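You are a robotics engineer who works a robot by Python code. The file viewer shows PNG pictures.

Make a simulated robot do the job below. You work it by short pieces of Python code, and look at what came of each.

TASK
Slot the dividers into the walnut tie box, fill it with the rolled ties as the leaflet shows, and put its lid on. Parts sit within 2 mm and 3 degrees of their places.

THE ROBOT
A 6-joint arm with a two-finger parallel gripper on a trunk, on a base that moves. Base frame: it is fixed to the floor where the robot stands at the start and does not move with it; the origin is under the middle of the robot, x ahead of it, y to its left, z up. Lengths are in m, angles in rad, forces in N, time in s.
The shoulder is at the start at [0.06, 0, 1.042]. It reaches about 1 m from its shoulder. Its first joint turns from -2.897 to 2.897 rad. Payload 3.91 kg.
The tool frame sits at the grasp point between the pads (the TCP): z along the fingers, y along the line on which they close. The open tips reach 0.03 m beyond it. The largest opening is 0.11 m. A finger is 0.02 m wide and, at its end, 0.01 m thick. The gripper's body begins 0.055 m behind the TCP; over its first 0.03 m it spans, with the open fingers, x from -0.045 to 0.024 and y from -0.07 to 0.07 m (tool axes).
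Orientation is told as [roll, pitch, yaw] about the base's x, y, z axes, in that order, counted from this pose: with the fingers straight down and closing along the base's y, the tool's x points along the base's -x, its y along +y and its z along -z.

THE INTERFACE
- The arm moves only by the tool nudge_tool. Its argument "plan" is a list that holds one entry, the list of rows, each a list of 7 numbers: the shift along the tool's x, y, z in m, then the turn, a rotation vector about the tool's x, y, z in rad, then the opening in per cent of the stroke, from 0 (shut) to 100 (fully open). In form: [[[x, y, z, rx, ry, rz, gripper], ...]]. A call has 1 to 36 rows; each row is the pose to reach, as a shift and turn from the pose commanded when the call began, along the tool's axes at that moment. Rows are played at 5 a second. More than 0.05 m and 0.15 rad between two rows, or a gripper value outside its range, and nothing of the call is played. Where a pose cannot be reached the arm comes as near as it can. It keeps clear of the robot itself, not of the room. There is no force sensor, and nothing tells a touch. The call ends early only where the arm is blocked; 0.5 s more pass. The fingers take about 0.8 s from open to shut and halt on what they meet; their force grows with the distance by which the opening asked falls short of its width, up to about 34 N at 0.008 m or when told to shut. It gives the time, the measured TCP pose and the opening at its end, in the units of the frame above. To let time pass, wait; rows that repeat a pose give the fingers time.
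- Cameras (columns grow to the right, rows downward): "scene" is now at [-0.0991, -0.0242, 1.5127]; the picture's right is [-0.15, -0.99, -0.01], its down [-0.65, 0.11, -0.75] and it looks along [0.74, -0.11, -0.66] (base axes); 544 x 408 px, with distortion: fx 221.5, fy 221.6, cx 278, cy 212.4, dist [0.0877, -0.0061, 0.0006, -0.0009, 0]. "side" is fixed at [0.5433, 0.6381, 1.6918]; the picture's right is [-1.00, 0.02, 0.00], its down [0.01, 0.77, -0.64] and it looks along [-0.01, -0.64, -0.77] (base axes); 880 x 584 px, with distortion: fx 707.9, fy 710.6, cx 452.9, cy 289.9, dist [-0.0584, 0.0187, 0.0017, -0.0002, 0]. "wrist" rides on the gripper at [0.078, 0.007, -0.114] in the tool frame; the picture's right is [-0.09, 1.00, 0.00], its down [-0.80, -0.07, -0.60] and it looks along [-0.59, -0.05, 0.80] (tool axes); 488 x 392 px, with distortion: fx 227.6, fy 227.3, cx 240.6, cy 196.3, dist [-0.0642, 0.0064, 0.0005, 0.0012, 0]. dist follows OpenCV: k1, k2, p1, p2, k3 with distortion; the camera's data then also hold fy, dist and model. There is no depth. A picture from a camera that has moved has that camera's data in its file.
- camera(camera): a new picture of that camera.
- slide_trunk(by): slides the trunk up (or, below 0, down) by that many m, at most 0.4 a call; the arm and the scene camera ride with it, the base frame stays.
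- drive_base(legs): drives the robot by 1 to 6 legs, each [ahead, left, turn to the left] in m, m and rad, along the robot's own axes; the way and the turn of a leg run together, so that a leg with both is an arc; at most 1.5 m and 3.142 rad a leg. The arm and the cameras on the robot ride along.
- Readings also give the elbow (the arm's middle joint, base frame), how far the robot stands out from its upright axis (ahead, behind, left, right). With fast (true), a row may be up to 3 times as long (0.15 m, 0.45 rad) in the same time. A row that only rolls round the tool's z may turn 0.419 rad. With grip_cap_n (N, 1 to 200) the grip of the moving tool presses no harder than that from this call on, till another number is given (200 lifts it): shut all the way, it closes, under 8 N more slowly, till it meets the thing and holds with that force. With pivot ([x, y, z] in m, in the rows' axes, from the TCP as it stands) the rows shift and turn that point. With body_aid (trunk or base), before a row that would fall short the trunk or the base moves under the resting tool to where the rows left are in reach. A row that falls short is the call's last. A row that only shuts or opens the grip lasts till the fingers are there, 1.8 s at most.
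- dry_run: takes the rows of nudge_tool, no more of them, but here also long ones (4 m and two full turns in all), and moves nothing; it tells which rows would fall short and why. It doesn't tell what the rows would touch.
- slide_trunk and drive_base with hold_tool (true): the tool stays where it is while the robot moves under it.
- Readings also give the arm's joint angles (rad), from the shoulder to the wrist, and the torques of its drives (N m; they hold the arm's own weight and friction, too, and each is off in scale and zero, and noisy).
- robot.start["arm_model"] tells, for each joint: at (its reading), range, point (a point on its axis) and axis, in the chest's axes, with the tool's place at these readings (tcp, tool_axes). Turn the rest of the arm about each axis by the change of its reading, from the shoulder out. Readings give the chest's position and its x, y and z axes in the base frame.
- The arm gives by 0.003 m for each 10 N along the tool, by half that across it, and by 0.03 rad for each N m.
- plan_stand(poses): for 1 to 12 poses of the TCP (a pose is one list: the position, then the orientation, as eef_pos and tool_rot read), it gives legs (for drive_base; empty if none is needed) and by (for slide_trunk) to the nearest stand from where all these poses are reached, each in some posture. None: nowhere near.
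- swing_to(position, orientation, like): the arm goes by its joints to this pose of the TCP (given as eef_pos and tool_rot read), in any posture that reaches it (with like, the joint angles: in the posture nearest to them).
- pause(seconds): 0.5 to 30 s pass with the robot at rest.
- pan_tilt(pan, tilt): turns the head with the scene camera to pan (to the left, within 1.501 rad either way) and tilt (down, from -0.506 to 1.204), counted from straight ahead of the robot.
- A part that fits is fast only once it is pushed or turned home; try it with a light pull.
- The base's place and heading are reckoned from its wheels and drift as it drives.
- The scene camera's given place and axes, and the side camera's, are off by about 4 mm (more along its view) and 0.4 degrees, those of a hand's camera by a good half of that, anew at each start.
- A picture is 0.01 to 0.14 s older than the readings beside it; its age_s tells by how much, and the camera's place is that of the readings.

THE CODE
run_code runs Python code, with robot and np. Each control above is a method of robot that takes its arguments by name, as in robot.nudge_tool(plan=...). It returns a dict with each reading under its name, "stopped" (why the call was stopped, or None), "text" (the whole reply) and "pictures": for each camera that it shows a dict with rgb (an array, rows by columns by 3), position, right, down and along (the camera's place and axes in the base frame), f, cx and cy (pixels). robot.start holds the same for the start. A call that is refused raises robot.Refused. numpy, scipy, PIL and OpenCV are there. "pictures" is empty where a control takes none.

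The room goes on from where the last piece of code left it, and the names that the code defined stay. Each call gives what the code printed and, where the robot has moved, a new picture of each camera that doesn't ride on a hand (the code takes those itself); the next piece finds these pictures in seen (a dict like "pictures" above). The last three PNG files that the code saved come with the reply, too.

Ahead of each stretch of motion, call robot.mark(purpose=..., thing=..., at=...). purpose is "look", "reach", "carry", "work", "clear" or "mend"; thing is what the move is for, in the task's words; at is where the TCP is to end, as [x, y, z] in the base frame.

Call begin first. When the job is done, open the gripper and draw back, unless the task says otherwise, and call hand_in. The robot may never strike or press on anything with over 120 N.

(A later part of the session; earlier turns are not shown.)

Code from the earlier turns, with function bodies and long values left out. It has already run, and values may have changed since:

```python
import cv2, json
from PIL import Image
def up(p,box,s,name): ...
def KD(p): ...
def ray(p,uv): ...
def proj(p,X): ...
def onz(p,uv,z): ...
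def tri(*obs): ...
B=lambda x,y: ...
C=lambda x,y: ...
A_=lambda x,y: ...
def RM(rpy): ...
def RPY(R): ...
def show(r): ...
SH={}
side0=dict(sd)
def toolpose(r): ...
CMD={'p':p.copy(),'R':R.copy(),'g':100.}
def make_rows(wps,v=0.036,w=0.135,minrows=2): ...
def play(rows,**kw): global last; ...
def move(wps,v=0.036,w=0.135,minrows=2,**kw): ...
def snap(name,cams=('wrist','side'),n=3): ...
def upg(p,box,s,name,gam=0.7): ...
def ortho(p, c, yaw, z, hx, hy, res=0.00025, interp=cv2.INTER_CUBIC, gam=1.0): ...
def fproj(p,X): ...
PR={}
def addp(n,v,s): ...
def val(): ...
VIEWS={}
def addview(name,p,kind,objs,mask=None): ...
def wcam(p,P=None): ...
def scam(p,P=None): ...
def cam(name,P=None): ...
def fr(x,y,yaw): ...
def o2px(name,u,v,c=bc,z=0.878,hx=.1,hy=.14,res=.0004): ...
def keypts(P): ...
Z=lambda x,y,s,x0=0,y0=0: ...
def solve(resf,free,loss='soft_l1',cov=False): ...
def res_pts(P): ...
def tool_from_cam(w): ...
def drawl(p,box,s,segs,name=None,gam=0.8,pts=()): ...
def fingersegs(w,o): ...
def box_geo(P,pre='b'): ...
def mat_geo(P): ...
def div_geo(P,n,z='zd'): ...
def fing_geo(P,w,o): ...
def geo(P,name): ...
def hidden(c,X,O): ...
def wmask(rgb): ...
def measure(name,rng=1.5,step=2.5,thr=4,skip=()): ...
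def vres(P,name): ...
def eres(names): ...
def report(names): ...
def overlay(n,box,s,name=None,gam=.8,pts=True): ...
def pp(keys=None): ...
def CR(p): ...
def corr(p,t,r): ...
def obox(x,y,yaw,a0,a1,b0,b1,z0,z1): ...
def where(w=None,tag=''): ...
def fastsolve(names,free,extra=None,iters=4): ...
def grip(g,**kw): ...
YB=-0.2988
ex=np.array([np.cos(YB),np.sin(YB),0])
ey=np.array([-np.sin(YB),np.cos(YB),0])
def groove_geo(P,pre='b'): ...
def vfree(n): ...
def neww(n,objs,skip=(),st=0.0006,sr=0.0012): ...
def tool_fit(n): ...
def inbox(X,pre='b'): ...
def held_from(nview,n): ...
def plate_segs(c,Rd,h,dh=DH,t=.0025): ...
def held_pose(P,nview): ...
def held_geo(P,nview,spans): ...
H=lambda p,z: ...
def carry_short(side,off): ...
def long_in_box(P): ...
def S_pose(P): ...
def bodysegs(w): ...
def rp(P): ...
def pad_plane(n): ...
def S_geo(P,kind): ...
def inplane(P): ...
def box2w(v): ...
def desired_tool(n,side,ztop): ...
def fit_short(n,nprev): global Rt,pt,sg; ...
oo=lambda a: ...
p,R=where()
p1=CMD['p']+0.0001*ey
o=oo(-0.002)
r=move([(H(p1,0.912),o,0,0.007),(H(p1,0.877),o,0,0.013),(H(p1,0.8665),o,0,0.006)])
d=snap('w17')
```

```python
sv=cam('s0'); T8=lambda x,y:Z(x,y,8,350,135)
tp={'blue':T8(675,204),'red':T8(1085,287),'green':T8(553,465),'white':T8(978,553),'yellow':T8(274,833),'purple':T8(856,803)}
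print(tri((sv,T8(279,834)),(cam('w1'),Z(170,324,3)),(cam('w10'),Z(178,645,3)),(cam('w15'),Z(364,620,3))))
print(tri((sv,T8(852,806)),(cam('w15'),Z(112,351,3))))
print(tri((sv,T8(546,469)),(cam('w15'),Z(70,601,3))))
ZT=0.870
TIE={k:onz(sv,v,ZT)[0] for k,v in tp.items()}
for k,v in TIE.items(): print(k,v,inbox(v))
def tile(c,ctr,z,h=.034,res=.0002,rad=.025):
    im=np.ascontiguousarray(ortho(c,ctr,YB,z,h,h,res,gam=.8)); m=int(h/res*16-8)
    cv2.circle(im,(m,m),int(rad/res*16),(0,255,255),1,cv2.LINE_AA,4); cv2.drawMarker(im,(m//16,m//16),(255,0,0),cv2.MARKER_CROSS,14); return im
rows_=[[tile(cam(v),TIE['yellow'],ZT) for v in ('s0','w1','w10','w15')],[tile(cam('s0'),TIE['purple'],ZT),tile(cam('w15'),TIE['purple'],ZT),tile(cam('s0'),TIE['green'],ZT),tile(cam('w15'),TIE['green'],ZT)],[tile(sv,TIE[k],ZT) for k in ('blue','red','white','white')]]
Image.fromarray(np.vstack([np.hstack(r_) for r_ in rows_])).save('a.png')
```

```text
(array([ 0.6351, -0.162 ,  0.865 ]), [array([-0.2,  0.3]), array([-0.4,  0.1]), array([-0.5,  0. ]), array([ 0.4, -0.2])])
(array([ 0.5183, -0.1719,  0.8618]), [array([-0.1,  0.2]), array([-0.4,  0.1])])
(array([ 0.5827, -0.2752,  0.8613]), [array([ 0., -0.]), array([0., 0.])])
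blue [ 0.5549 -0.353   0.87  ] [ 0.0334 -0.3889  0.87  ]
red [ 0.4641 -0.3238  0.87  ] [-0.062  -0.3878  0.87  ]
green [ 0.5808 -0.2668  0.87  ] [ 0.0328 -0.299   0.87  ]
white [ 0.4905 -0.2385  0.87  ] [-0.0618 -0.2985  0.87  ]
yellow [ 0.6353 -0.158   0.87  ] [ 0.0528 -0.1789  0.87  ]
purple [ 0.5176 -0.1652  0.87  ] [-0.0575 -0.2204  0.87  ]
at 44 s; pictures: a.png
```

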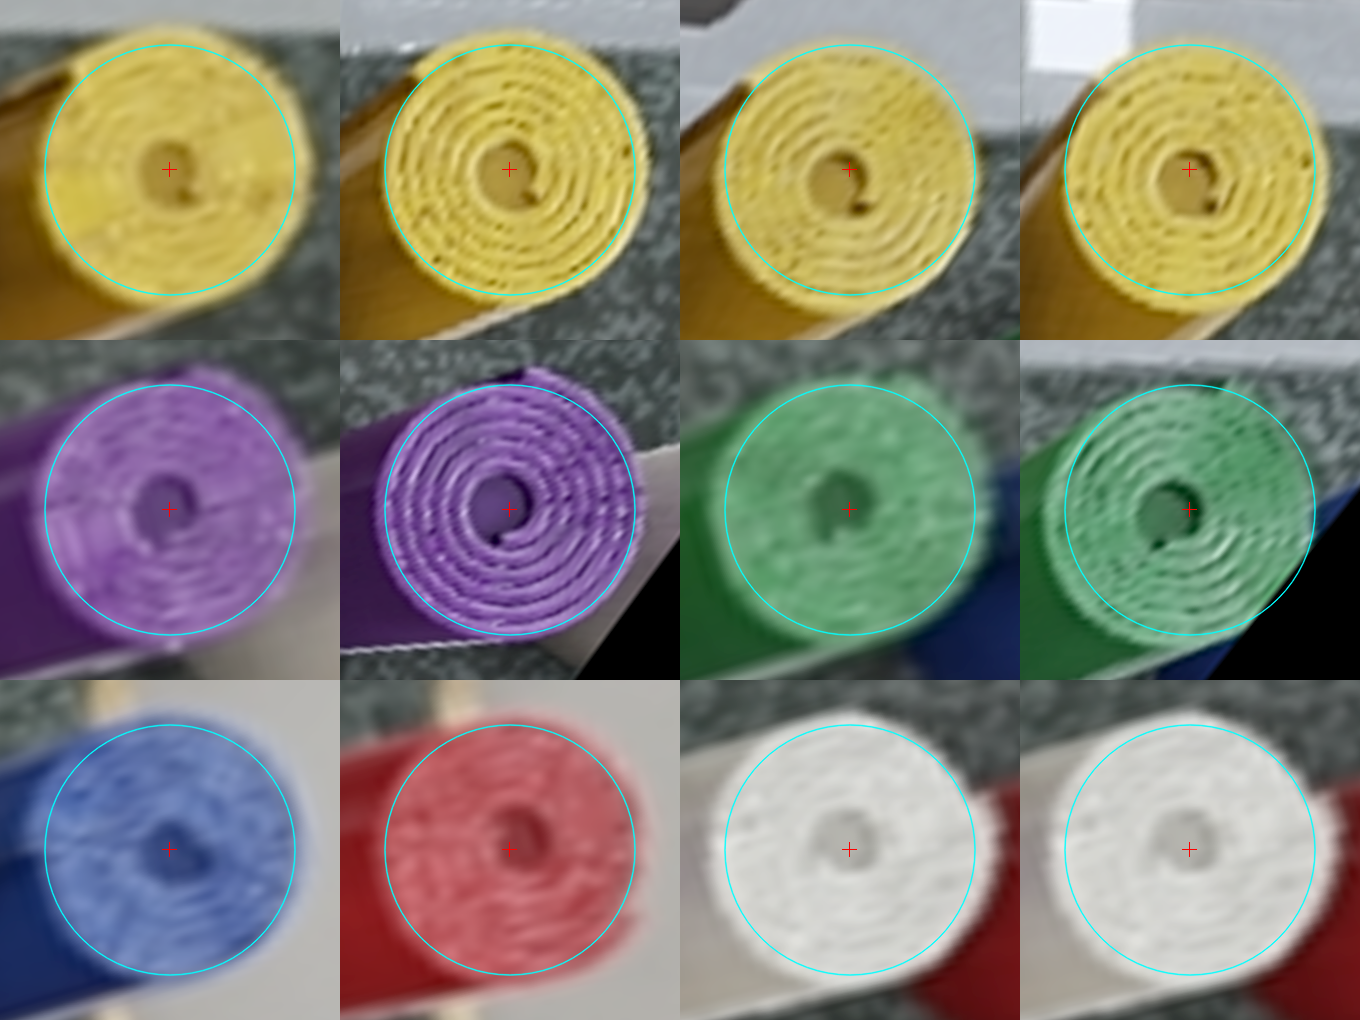

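```python
TH0=dict(yellow=45,purple=-6,green=-22,blue=92,red=-116,white=-77)
for n_,v,s in (('r0',0.0252,.002),('rp',0.003,.001),('ztie',0.867,.004)): addp(n_,v,s)
for k in TIE:
    c=onz(sv,tp[k],0.867)[0]; addp(k+'x',c[0],.004); addp(k+'y',c[1],.004)
def spiral_geo(P,k,cx=None,cy=None,z=None,th0=None,N=24):
    cx=P[k+'x'] if cx is None else cx; cy=P[k+'y'] if cy is None else cy; z=P['ztie'] if z is None else z
    th0=YB+np.radians(TH0[k]) if th0 is None else th0
    t=np.linspace(0.05,0.96,N+1); r=(P['r0']+P['rp']*t)*1.0047; a=th0+2*np.pi*t
    X=np.c_[cx+r*np.cos(a),cy+r*np.sin(a),np.full(N+1,z)]
    return {f'T{k}{i:02d}':(X[i],X[i+1]) for i in range(N)},[]
def subview(new,old,objs,mask=None):
    VIEWS[new]=dict(p=VIEWS[old]['p'],kind=VIEWS[old]['kind'],objs=objs,mask=mask)
    if VIEWS[old]['kind']=='w':
        for k in vfree(old): addp(k.replace(old,new,1),PR[k][0],1e-5)
SG=lambda k:(lambda P:spiral_geo(P,k))
subview('ts','s0',[SG(k) for k in TIE]); subview('t1','w1',[SG('yellow')]); subview('t10','w10',[SG('yellow')]); subview('t15','w15',[SG('yellow'),SG('purple'),SG('green')])
tn=['ts','t1','t10','t15']; tf=['r0','rp','ztie']+[k+a for k in TIE for a in 'xy']
for rng in (2.0,1.5,1.0):
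    for n in tn: measure(n,rng,thr=2)
    sg=fastsolve(tn,tf,iters=3)
pp(tf); print([round(float(np.sqrt(np.mean(vres(val(),n)**2))),2) for n in tn])
for k in TIE: print(k,inbox([PR[k+'x'][0],PR[k+'y'][0],0])*1e3)
overlay('ts',(355,140,515,280),8,'a.png'); overlay('t15',(0,70,170,235),7,'b.png')
```

```text
r0=0.0255(0.1) rp=0.0037(0.2) ztie=0.8649(0.2) bluex=0.5547(0.2) bluey=-0.3584(0.3) redx=0.4637(0.2) redy=-0.3308(0.3) greenx=0.5820(0.1) greeny=-0.2714(0.3) whitex=0.4911(0.2) whitey=-0.2435(0.3) yellowx=0.6355(0.1) yellowy=-0.1625(0.2) purplex=0.5180(0.1) purpley=-0.1694(0.2)
[0.29, 0.21, 0.32, 0.28]
blue [  34.8183 -394.1285    0.    ]
red [ -60.3189 -394.5589    0.    ]
green [  35.2357 -302.9692    0.    ]
white [ -59.7552 -303.1139    0.    ]
yellow [  54.3438 -183.139     0.    ]
purple [ -55.9231 -224.3801    0.    ]
at 44 s; pictures: a.png, b.png
```

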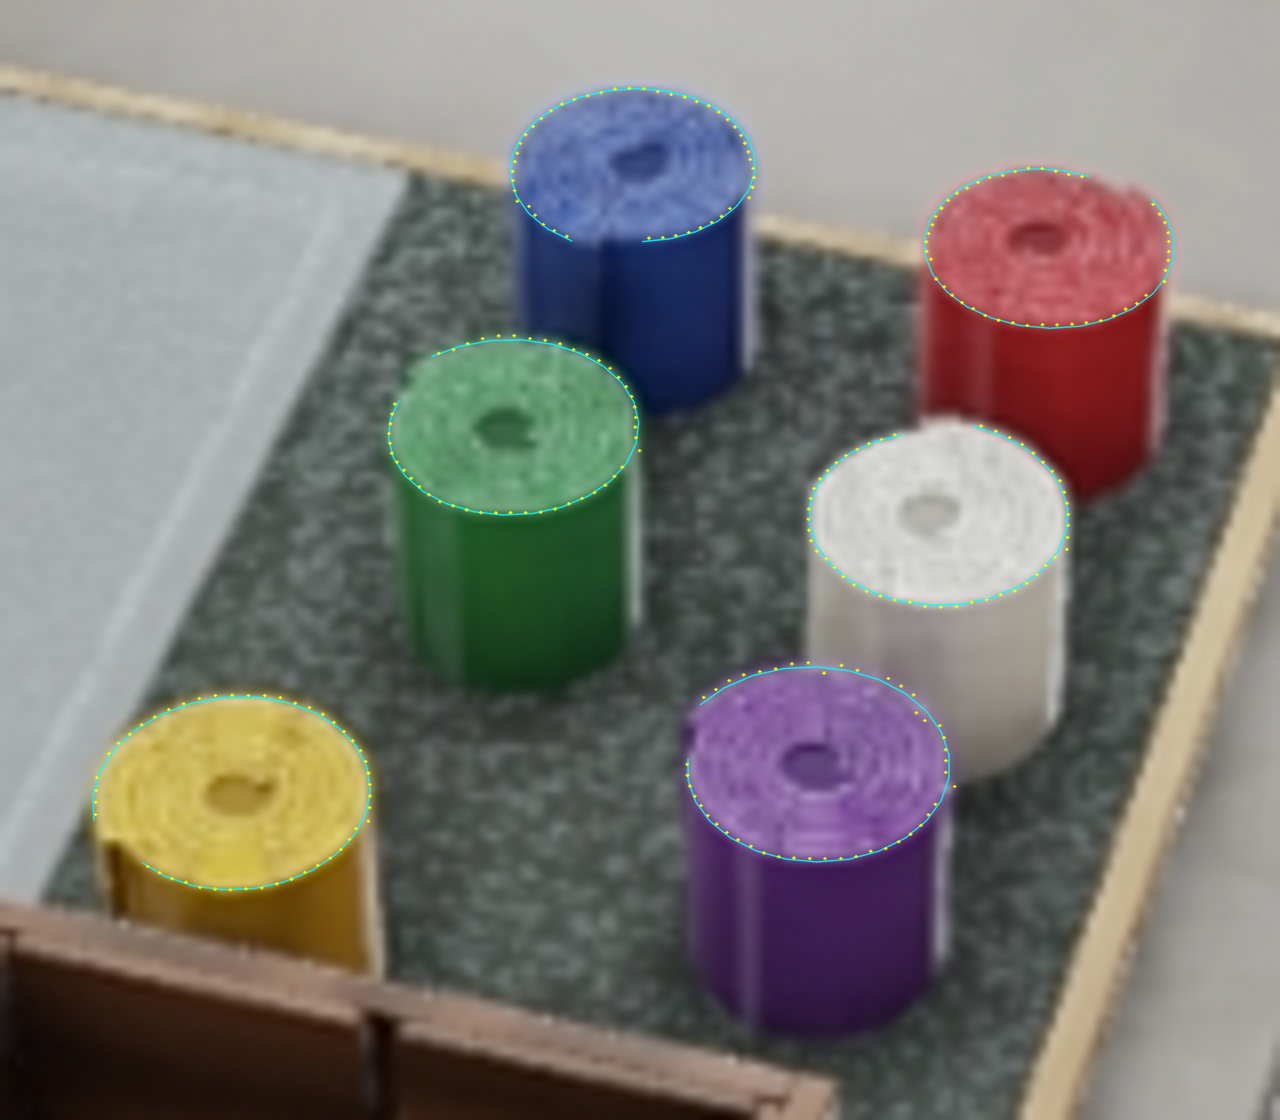

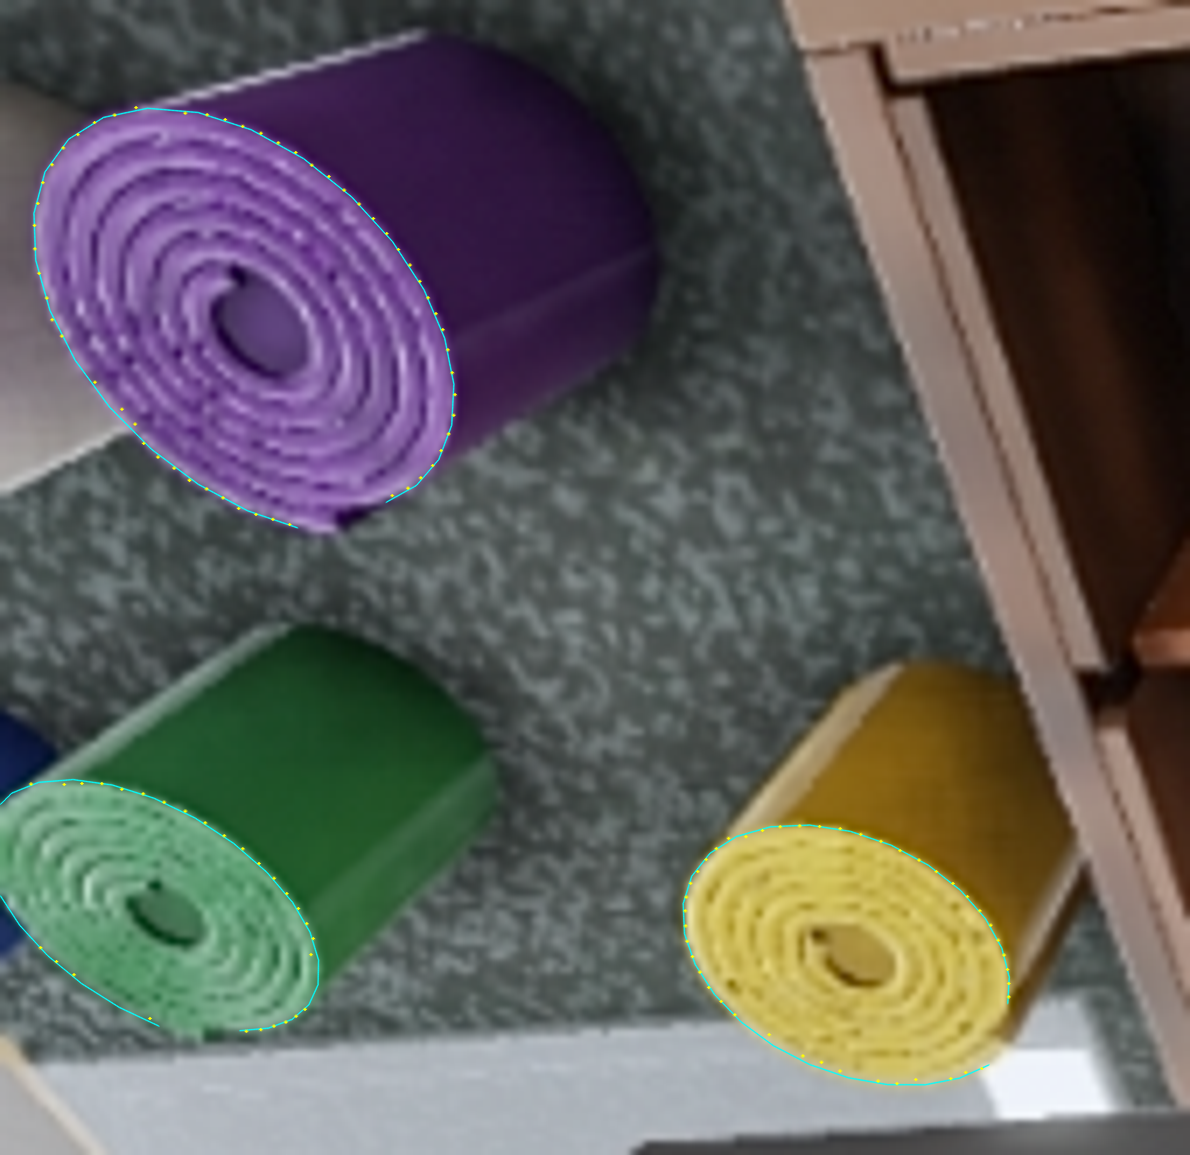

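```python
oT=oo(np.pi/4); ZG=0.879
def reach_tie(k,g0,zclear=0.918,gmid=None):
    P=val(); p0=CMD['p'].copy(); Rc=CMD['R'].copy(); g=np.array([P[k+'x'],P[k+'y'],ZG])+EFF; u=g-p0; u[2]=0; L=np.linalg.norm(u); e=u/L
    robot.mark(purpose='reach',thing=k+' tie',at=g.round(4).tolist())
    y0=RPY(Rc)[2]; y1=oT[2]; yy=lambda f:[0,0,y0+(y1-y0)*f]
    wps=[(H(p0,zclear),Rc,g0,0.012 if g0>40 else 0.025),(H(p0+0.015*e,0.942),yy(.1),g0+(68-g0)*.3),(H(p0+0.5*u,0.955),yy(.55),68),(H(g-0.015*e,0.935),yy(.97),68),(H(g,0.905),oT,68,0.022),(g,oT,68,0.013)]
    return move(wps,v=0.04,w=0.14)
def tie_in_hand(n,k,th0=None,rngs=(4,2,1.2),zprior=0.0008,init=None):
    """tie top centre in the tool frame of view n"""
    w=SH[n]['wrist']; p,R=tool_from_cam(w); P=val()
    addview(n+'t',w,'w',None,None)
    c=R.T@(np.array([P[k+'x'],P[k+'y'],P['ztie']])-p) if init is None else init
    for a,v,s in zip('xyz',c,(.003,.003,zprior)): addp('q'+a,v,s)
    dth=(YB+np.radians(TH0[k])-RPY(R)[2]) if th0 is None else th0
    def g(P):
        t=np.linspace(0.05,0.96,31); r=(P['r0']+P['rp']*t)*1.003; a=dth+2*np.pi*t
        X=p+np.c_[P['qx']-r*np.cos(a),P['qy']+r*np.sin(a),np.full(31,P['qz'])]@R.T
        Lc=(X-p)@R
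        return {f'T{i:02d}':(X[i],X[i+1]) for i in range(30) if not (abs(Lc[i,1])>0.021 and Lc[i,0]<0.014) and Lc[i,0]>-0.02},[]
    VIEWS[n+'t']['objs']=[g]
    for rng in rngs: measure(n+'t',rng,thr=2); s_=fastsolve([n+'t'],['qx','qy','qz'],iters=3)
    q=np.array([PR['q'+a][0] for a in 'xyz']); print(k,'tie in tool mm',np.round(q*1e3,2),'pred',np.round(c*1e3,2),'rms %.2f'%np.sqrt(np.mean(vres(val(),n+'t')**2)),len(VIEWS[n+'t']['mt']))
    return q,dth
EFF=np.array([-0.0005,0,0])
robot.mark(purpose='clear',thing='short divider',at=H(CMD['p'],0.93).tolist())
r=grip(18)
r=reach_tie('purple',18)
d=snap('p1'); where(d['wrist'])
q,dth=tie_in_hand('p1','purple')
overlay('p1t',(100,40,380,240),5,'a.png'); up(d['side'],(270,130,540,450),4,'b.png')
```

```text
rows 1 stopped None pos [0.6055, -0.003, 0.8663] rot [0.001, 0.0, -0.301] grip 0.0192 err mm [-0.59  0.49 -0.2 ] rot err [ 0.001  -0.0003 -0.0002] tq [-1.34, -14.64, -1.18, -3.19, -0.47, 0.06, 0.01]
rows 15 stopped None pos [0.5186, -0.1693, 0.8784] rot [0.0, -0.001, 0.486] grip 0.0751 err mm [ 1.1   0.13 -0.6 ] rot err [ 0.0005 -0.0009 -0.0006] tq [-1.31, -12.48, -1.11, -2.67, -0.39, 0.05, 0.02]
 tool by cam [ 0.5161 -0.1688  0.8787] [0.0029 0.0015 0.4857] minus cmd mm [-1.41  0.6  -0.33] rot [ 0.0019  0.0027 -0.0009]
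purple tie in tool mm [-1.48  0.93 13.64] pred [-1.43 -1.47 13.75] rms 0.24 30
at 49 s; pictures: scene, side, a.png, b.png
```

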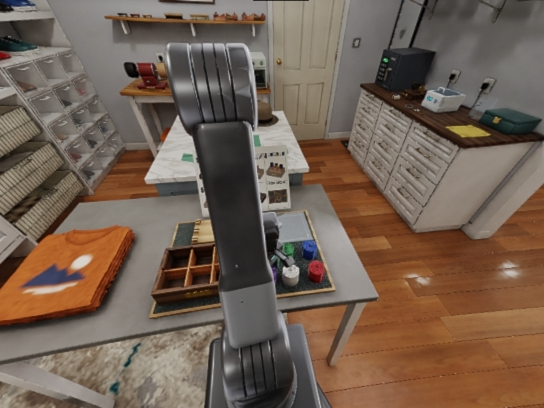

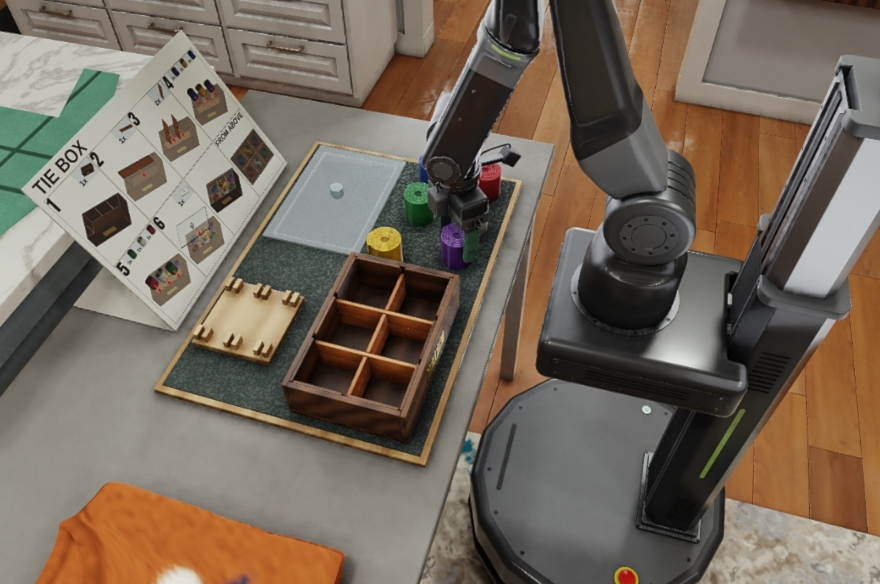

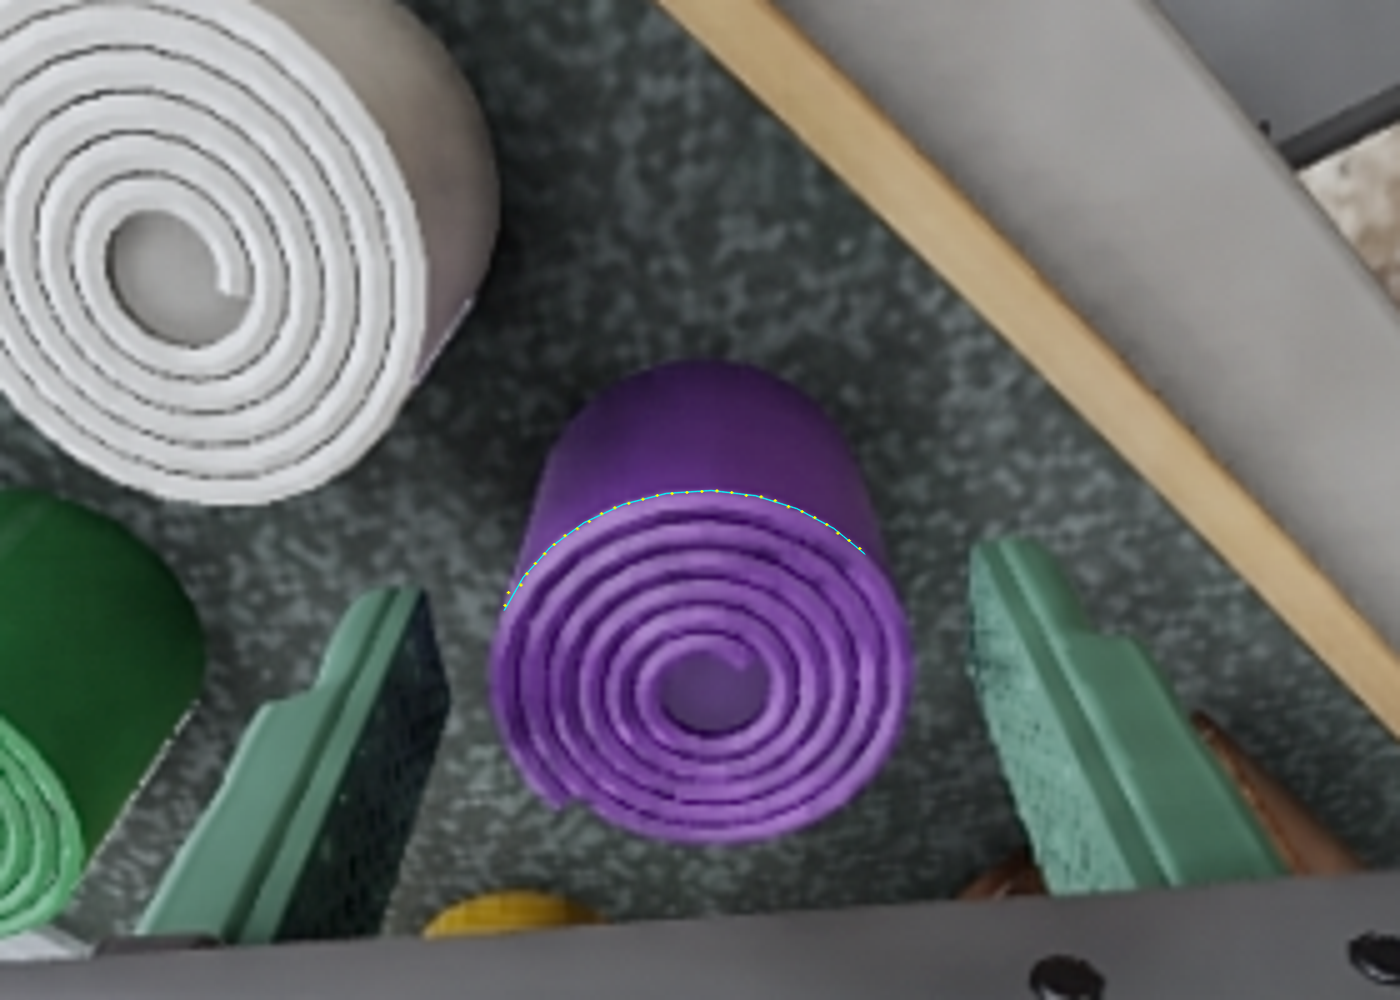

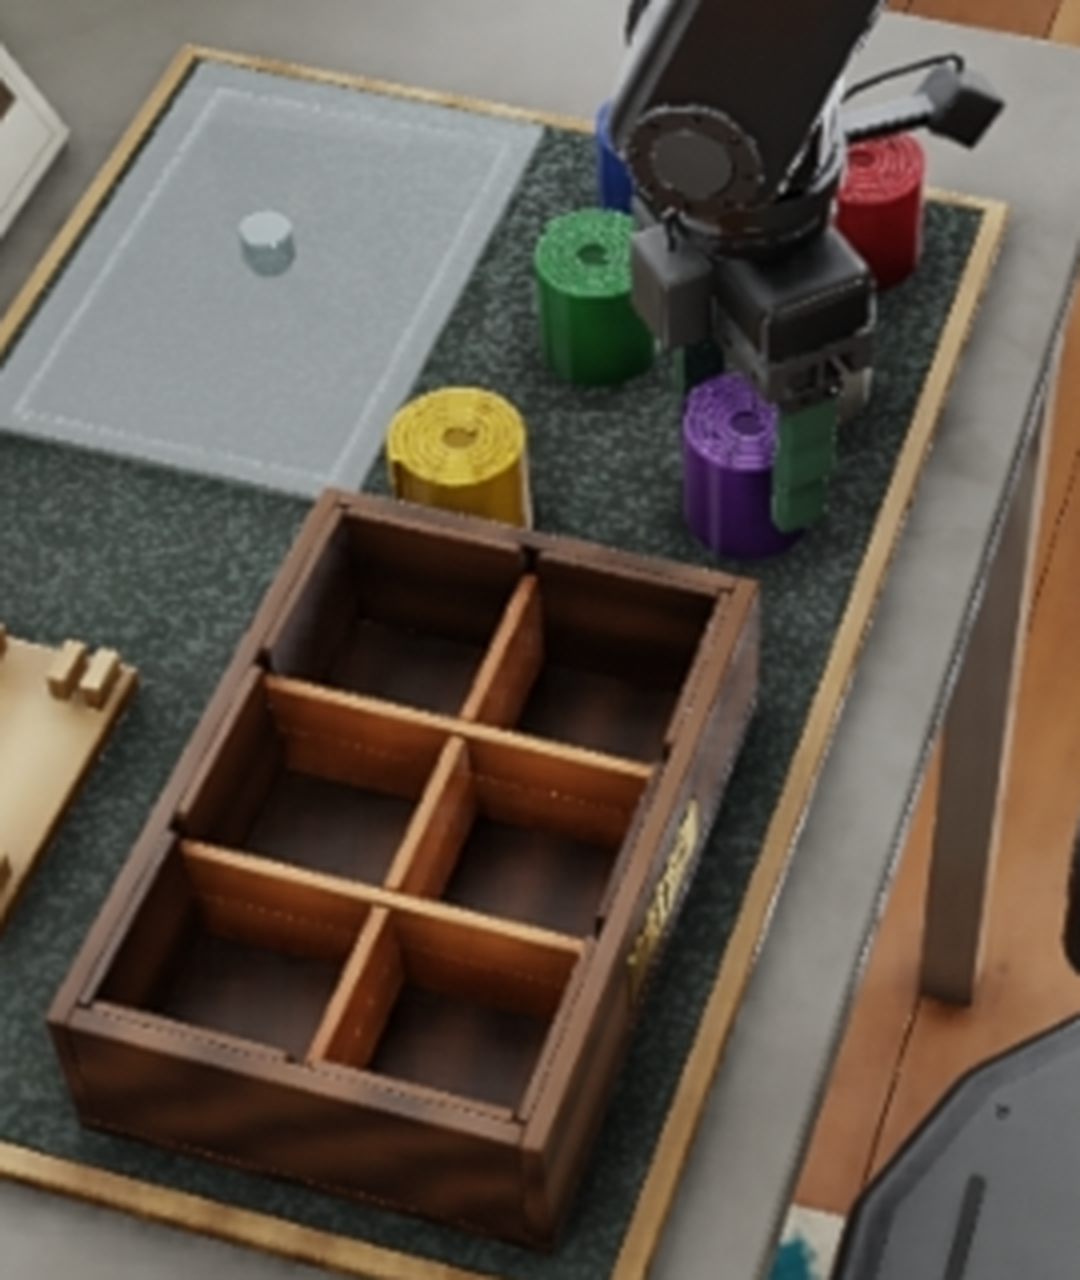

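```python
def tie_in_hand(n,k,th0=None,rngs=(4,2,1.2),zprior=0.001,init=None,closed=False):
    w=SH[n]['wrist']; p,R=tool_from_cam(w); P=val()
    addview(n+'t',w,'w',None,None)
    c=R.T@(np.array([P[k+'x'],P[k+'y'],P['ztie']])-p) if init is None else init
    for a,v,s in zip('xyz',c,(.003,.003,zprior)): addp('q'+a,v,s)
    dth=(YB+np.radians(TH0[k])-RPY(R)[2]) if th0 is None else th0
    def g(P):
        t=np.linspace(0.05,0.96,31); r=(P['r0']+P['rp']*t)*1.003; a=dth+2*np.pi*t
        Lc=np.c_[P['qx']-r*np.cos(a),P['qy']+r*np.sin(a),np.full(31,P['qz'])]; X=p+Lc@R.T
        am=(a[1:]+a[:-1])/2
        return {f'T{i:02d}':(X[i],X[i+1]) for i in range(30) if not (closed and abs(np.sin(am[i]))>0.8 and np.cos(am[i])>-0.55)},[]
    VIEWS[n+'t']['objs']=[g]
    for rng in rngs: measure(n+'t',rng,thr=2); s_=fastsolve([n+'t'],['qx','qy','qz'],iters=3)
    q=np.array([PR['q'+a][0] for a in 'xyz']); print(k,'tie in tool mm',np.round(q*1e3,2),'pred',np.round(c*1e3,2),'rms %.2f'%np.sqrt(np.mean(vres(val(),n+'t')**2)),len(VIEWS[n+'t']['mt']))
    return q,dth
CELL=dict(purple=(1,-1),yellow=(1,0),blue=(1,1),green=(-1,-1),white=(-1,0),red=(-1,1))
def cellc(k): a,b=CELL[k]; return box2w([a*0.0395,b*0.079,0])
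q0,dth=tie_in_hand('p1','purple',init=q,th0=dth)
r=play([[0,0,0,0,0,0,0],[0,0,0,0,0,0,0]],grip_cap_n=20)
d=snap('p2',cams=('wrist',)); q,_=tie_in_hand('p2','purple',init=np.array([q0[0],0,q0[2]]),th0=dth,closed=True,rngs=(2.5,1.5,1.2))
overlay('p2t',(160,40,320,240),5,'a.png')
assert 0.048<r['grip_width']<0.06
ZH=0.918
def carry_tie(k,q):
    p0=CMD['p'].copy(); Rc=RM(oT); t=H(cellc(k)-Rc@np.array([q[0],q[1],0]),ZH)+EFF; u=t-p0; u[2]=0; L=np.linalg.norm(u); e=u/L
    robot.mark(purpose='carry',thing=k+' tie',at=H(t,0.889).round(4).tolist())
    return move([(H(p0,0.905),oT,0,0.02),(H(p0+0.006*e,0.955),oT,0),(H(p0+0.5*u,0.985),oT,0),(H(t-0.006*e,0.970),oT,0),(H(t,0.945),oT,0,0.018),(t,oT,0,0.012)],v=0.038)
r=carry_tie('purple',q)
d=snap('p3'); where(d['wrist']); up(d['wrist'],(0,0,488,240),3,'b.png'); up(d['side'],(290,170,490,450),4,'c.png')
```

```text
purple tie in tool mm [-1.36  0.86 13.37] pred [-1.48  0.93 13.64] rms 0.33 63
rows 2 stopped None pos [0.5183, -0.1688, 0.8783] rot [0.002, 0.001, 0.486] grip 0.0547 err mm [ 0.8   0.63 -0.7 ] rot err [ 0.0013  0.0018 -0.0006] tq [-1.32, -11.95, -1.07, -2.0, -0.43, -0.05, 0.02]
purple tie in tool mm [-1.51  0.03 13.08] pred [-1.36  0.   13.37] rms 0.23 47
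rows 12 stopped None pos [0.6522, -0.0597, 0.9172] rot [0.002, 0.001, 0.486] grip 0.0547 err mm [ 2.01 -0.36 -0.8 ] rot err [ 0.0013  0.0018 -0.0006] tq [-1.07, -15.04, -1.09, -4.61, -0.6, -0.06, -0.02]
 tool by cam [ 0.651  -0.0573  0.918 ] [0.0033 0.0036 0.4856] minus cmd mm [ 0.85  2.03 -0.  ] rot [ 0.0012  0.0048 -0.001 ]
at 53 s; pictures: scene, side, a.png, b.png, c.png
```

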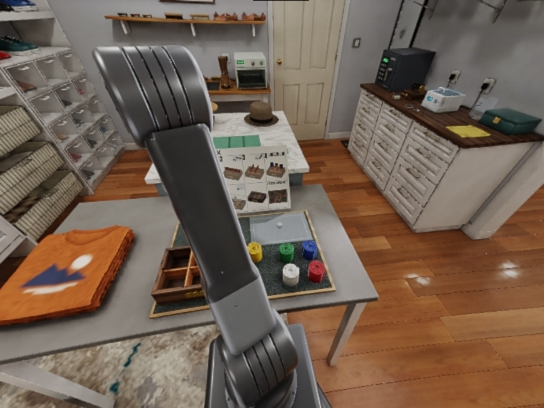

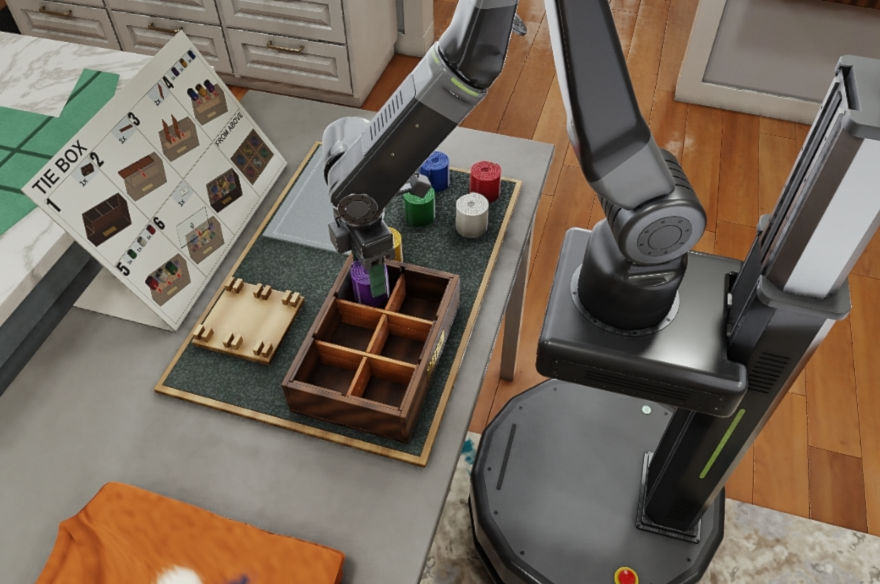

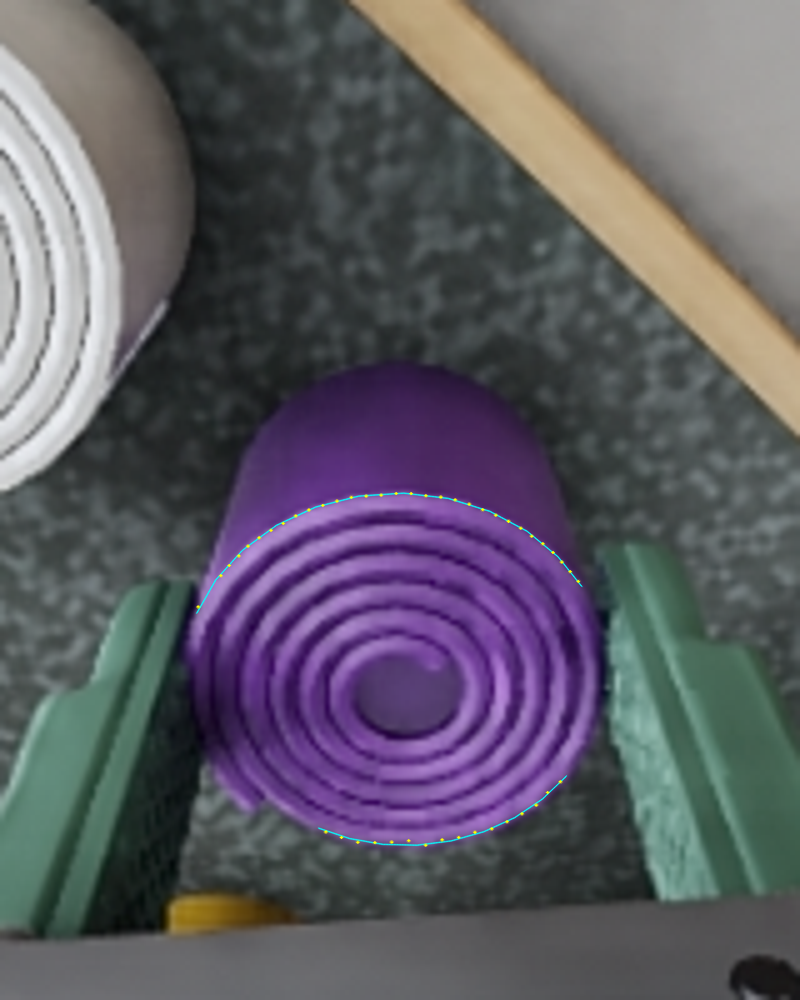

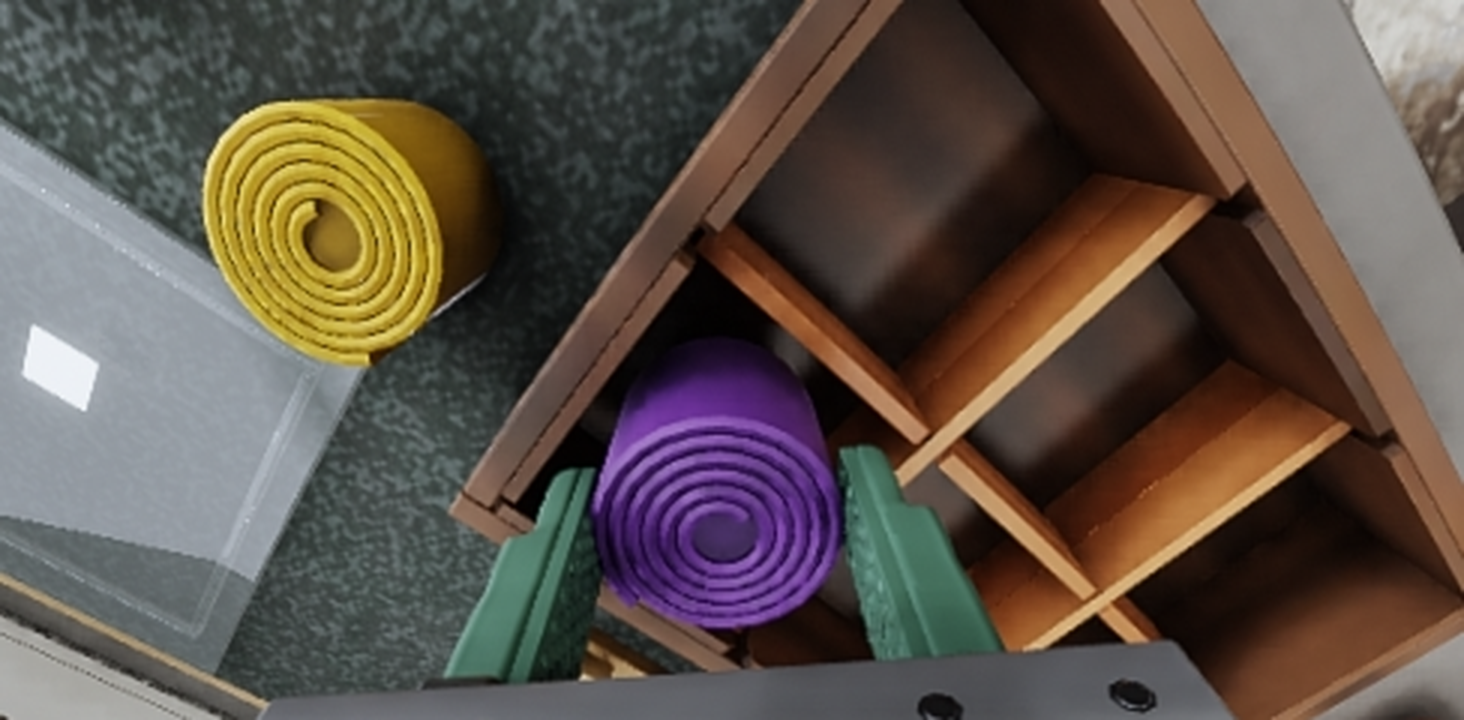

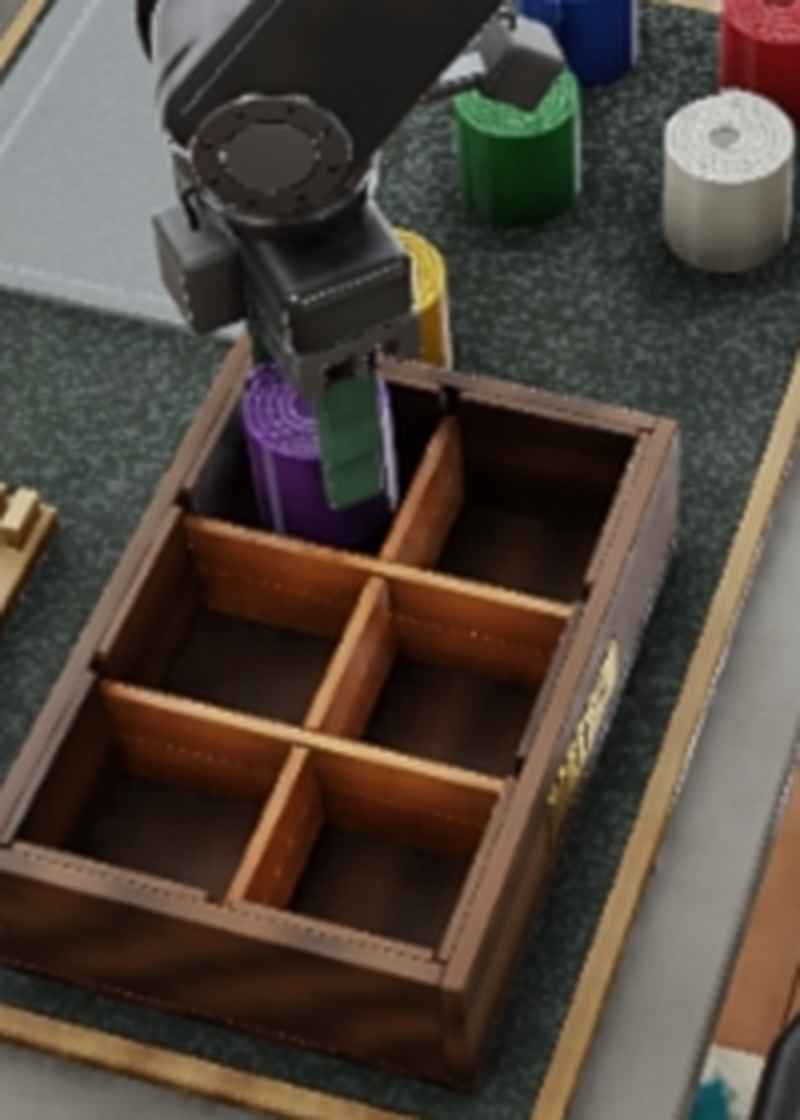

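```python
addp('zk2',0.8700,.0005)
def grid_geo(P):
    f=fr(P['bx'],P['by'],P['byaw']); z=P['zk2']; t=.0025; E={}; g=0.0395
    for s in (1,-1):
        for j,(a,b) in enumerate(((-.112,-g-.007),(-g+.007,g-.007),(g+.007,.112))): E[f'DL{s}{j}']=(f(s*t,a,z),f(s*t,b,z))
        for e in (1,-1):
            for j,(a,b) in enumerate(((-.073,-.005),(.005,.073))): E[f'DS{e}{s}{j}']=(f(a,e*g+s*t,z),f(b,e*g+s*t,z))
    x,y,yw=P['bx'],P['by'],P['byaw']
    return E,[obox(x,y,yw,-t,t,-.118,.118,.82,z)]+[obox(x,y,yw,-.08,.08,e*g-t,e*g+t,.82,z) for e in (1,-1)]
PLACED={}
def cylmask(c,ctr,z0,z1,r=0.031):
    a=np.linspace(0,2*np.pi,24); X=np.vstack([np.c_[ctr[0]+r*np.cos(a),ctr[1]+r*np.sin(a),np.full(24,z)] for z in (z0,z1)])
    uv=fproj(c,X); m=np.zeros(c['rgb'].shape[:2],np.uint8)
    if (uv[:,0]>-900).all(): cv2.fillConvexPoly(m,cv2.convexHull(np.clip(uv,-3000,3000).astype(np.int32)),1)
    return m>0
def fit_boxview(n,held=None):
    neww(n,[box_geo,grid_geo],skip=('f',),st=0.0012,sr=0.002); c=cam(n); V=VIEWS[n]
    w=V['p']; p,R=tool_from_cam(w)
    if held is not None:
        t=p+R@held; V['mask']=V['mask']|cylmask(c,t,max(t[2]-0.056,0.868),t[2]+.001)
    for k,t in PLACED.items(): V['mask']=V['mask']|cylmask(c,t,0.869,0.876,0.030)
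    for rng in (3.5,2,1.2): measure(n,rng,thr=2); fastsolve([n],vfree(n),iters=3)
    print(n,'view corr',[float(round(PR[k][0],4)) for k in vfree(n)],'rms %.2f'%np.sqrt(np.mean(vres(val(),n)**2)),len(V['mt']))
    return tool_fit(n)
def tie_offset(n,k,q,dth,closed=True):
    q,_=tie_in_hand(n,k,init=q,th0=dth,closed=closed,rngs=(2.5,1.5,1.2),zprior=0.002)
    p,R=fit_boxview(n,q); top=p+R@q; mid=top+R@np.array([0,0,0.0275])
    e=inbox(mid)-inbox(cellc(k)); print(k,'off cell centre mm',np.round(e[:2]*1e3,2),'top z %.4f'%top[2],'tool rpy',np.round(RPY(R),4),'tool-cmd',np.round((p-CMD['p'])*1e3,2))
    return q,e,top
q,e,top=tie_offset('p3','purple',q,dth)
overlay('p3',(0,0,488,240),3,'a.png'); overlay('p3t',(160,40,320,240),5,'b.png')
```

```text
purple tie in tool mm [-1.46  0.09 12.81] pred [-1.51  0.03 13.08] rms 0.16 46
p3 view corr [-0.0009, -0.0014, 0.0005, -0.0025, -0.0021, -0.0005] rms 0.40 592
purple off cell centre mm [-0.09  0.79] top z 0.9041 tool rpy [0.0011 0.0013 0.4848] tool-cmd [ 0.79  0.74 -1.05]
at 53 s; pictures: a.png, b.png
```

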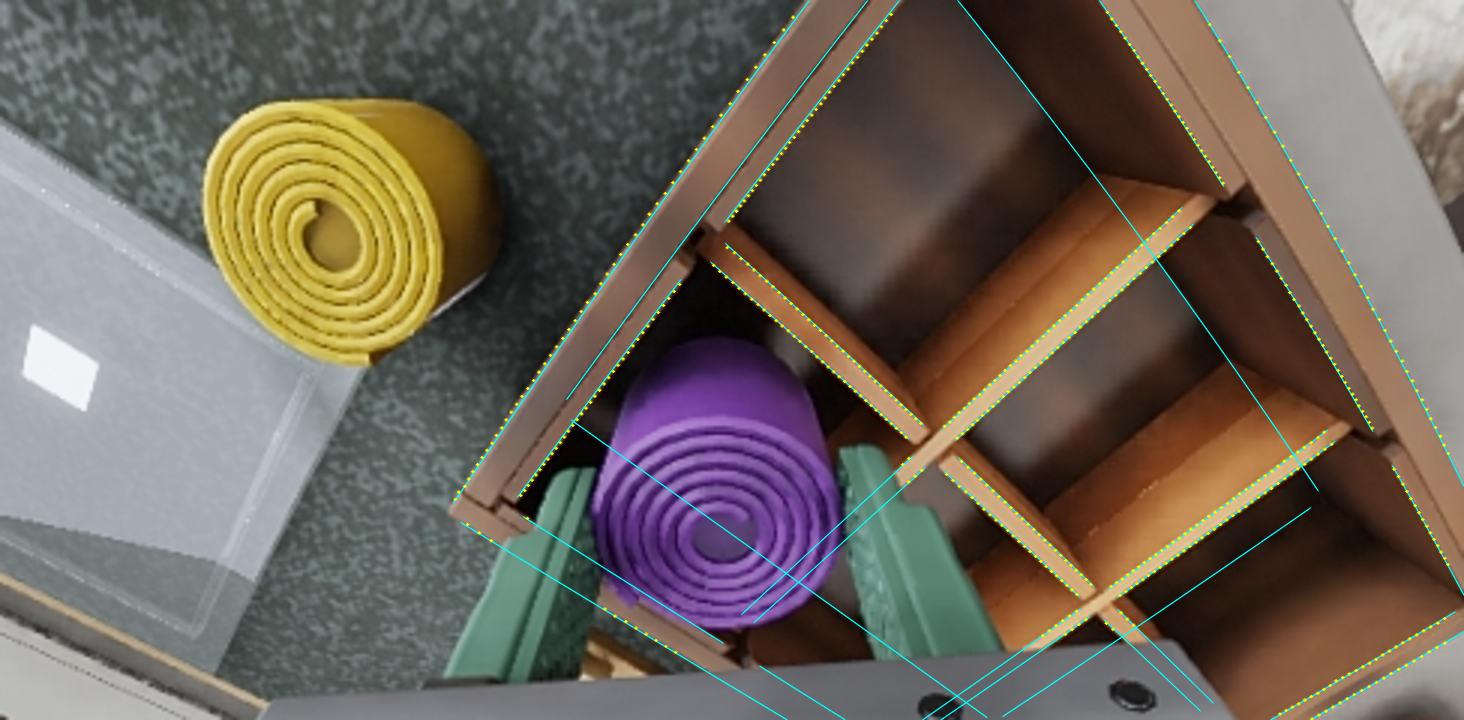

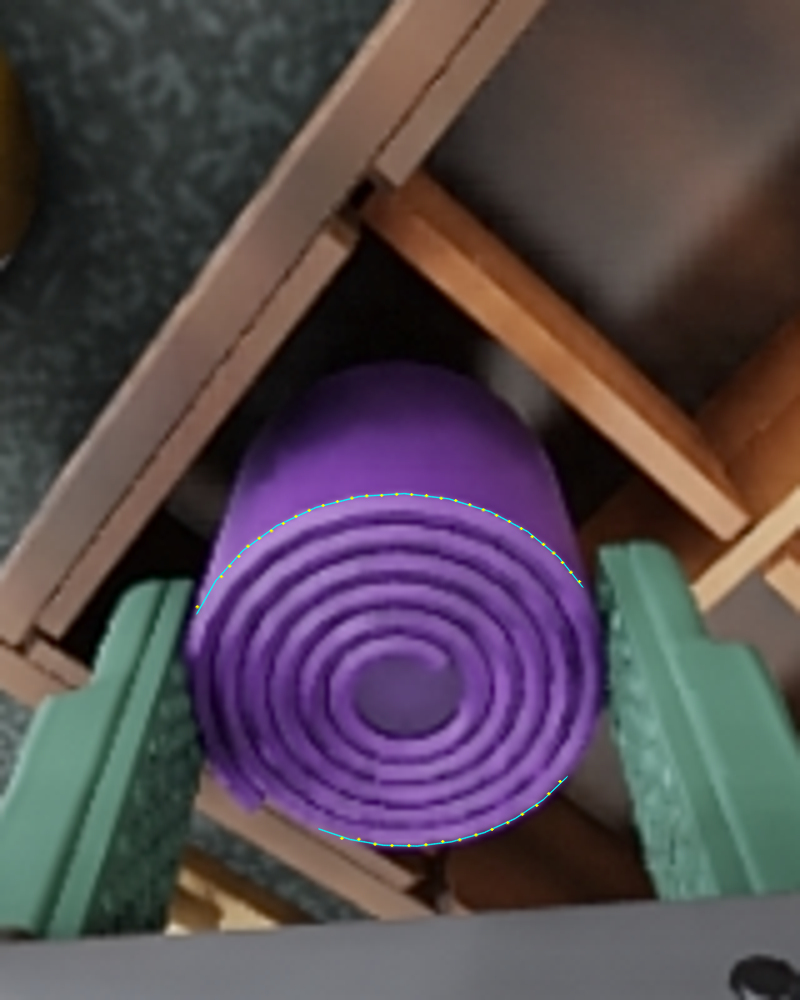

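```python
def lower_tie(e,q):
    p1=CMD['p']-e[0]*ex-e[1]*ey; zs=0.8745+q[2]-0.0005
    return move([(H(p1,0.905),oT,0,0.009),(H(p1,zs),oT,0,0.007)])
r=lower_tie(e,q)
d=snap('p4'); q,e,top=tie_offset('p4','purple',q,dth)
overlay('p4',(0,0,488,240),3,'a.png',pts=False); up(d['side'],(320,190,470,350),6,'b.png')
```

```text
rows 6 stopped None pos [0.6506, -0.0604, 0.8862] rot [0.002, 0.001, 0.486] grip 0.0547 err mm [ 0.55 -0.27 -0.61] rot err [ 0.0013  0.0018 -0.0006] tq [-1.62, -15.34, -1.12, -4.24, -0.54, -0.11, 0.02]
purple tie in tool mm [-1.45  0.07 12.89] pred [-1.46  0.09 12.81] rms 0.11 49
p4 view corr [-0.0005, -0.0003, -0.0001, -0.002, -0.0015, -0.0012] rms 0.42 498
purple off cell centre mm [ 0.16 -0.82] top z 0.8733 tool rpy [0.0009 0.0013 0.4854] tool-cmd [ 0.7  -0.06 -0.58]
at 55 s; pictures: scene, side, a.png, b.png
```

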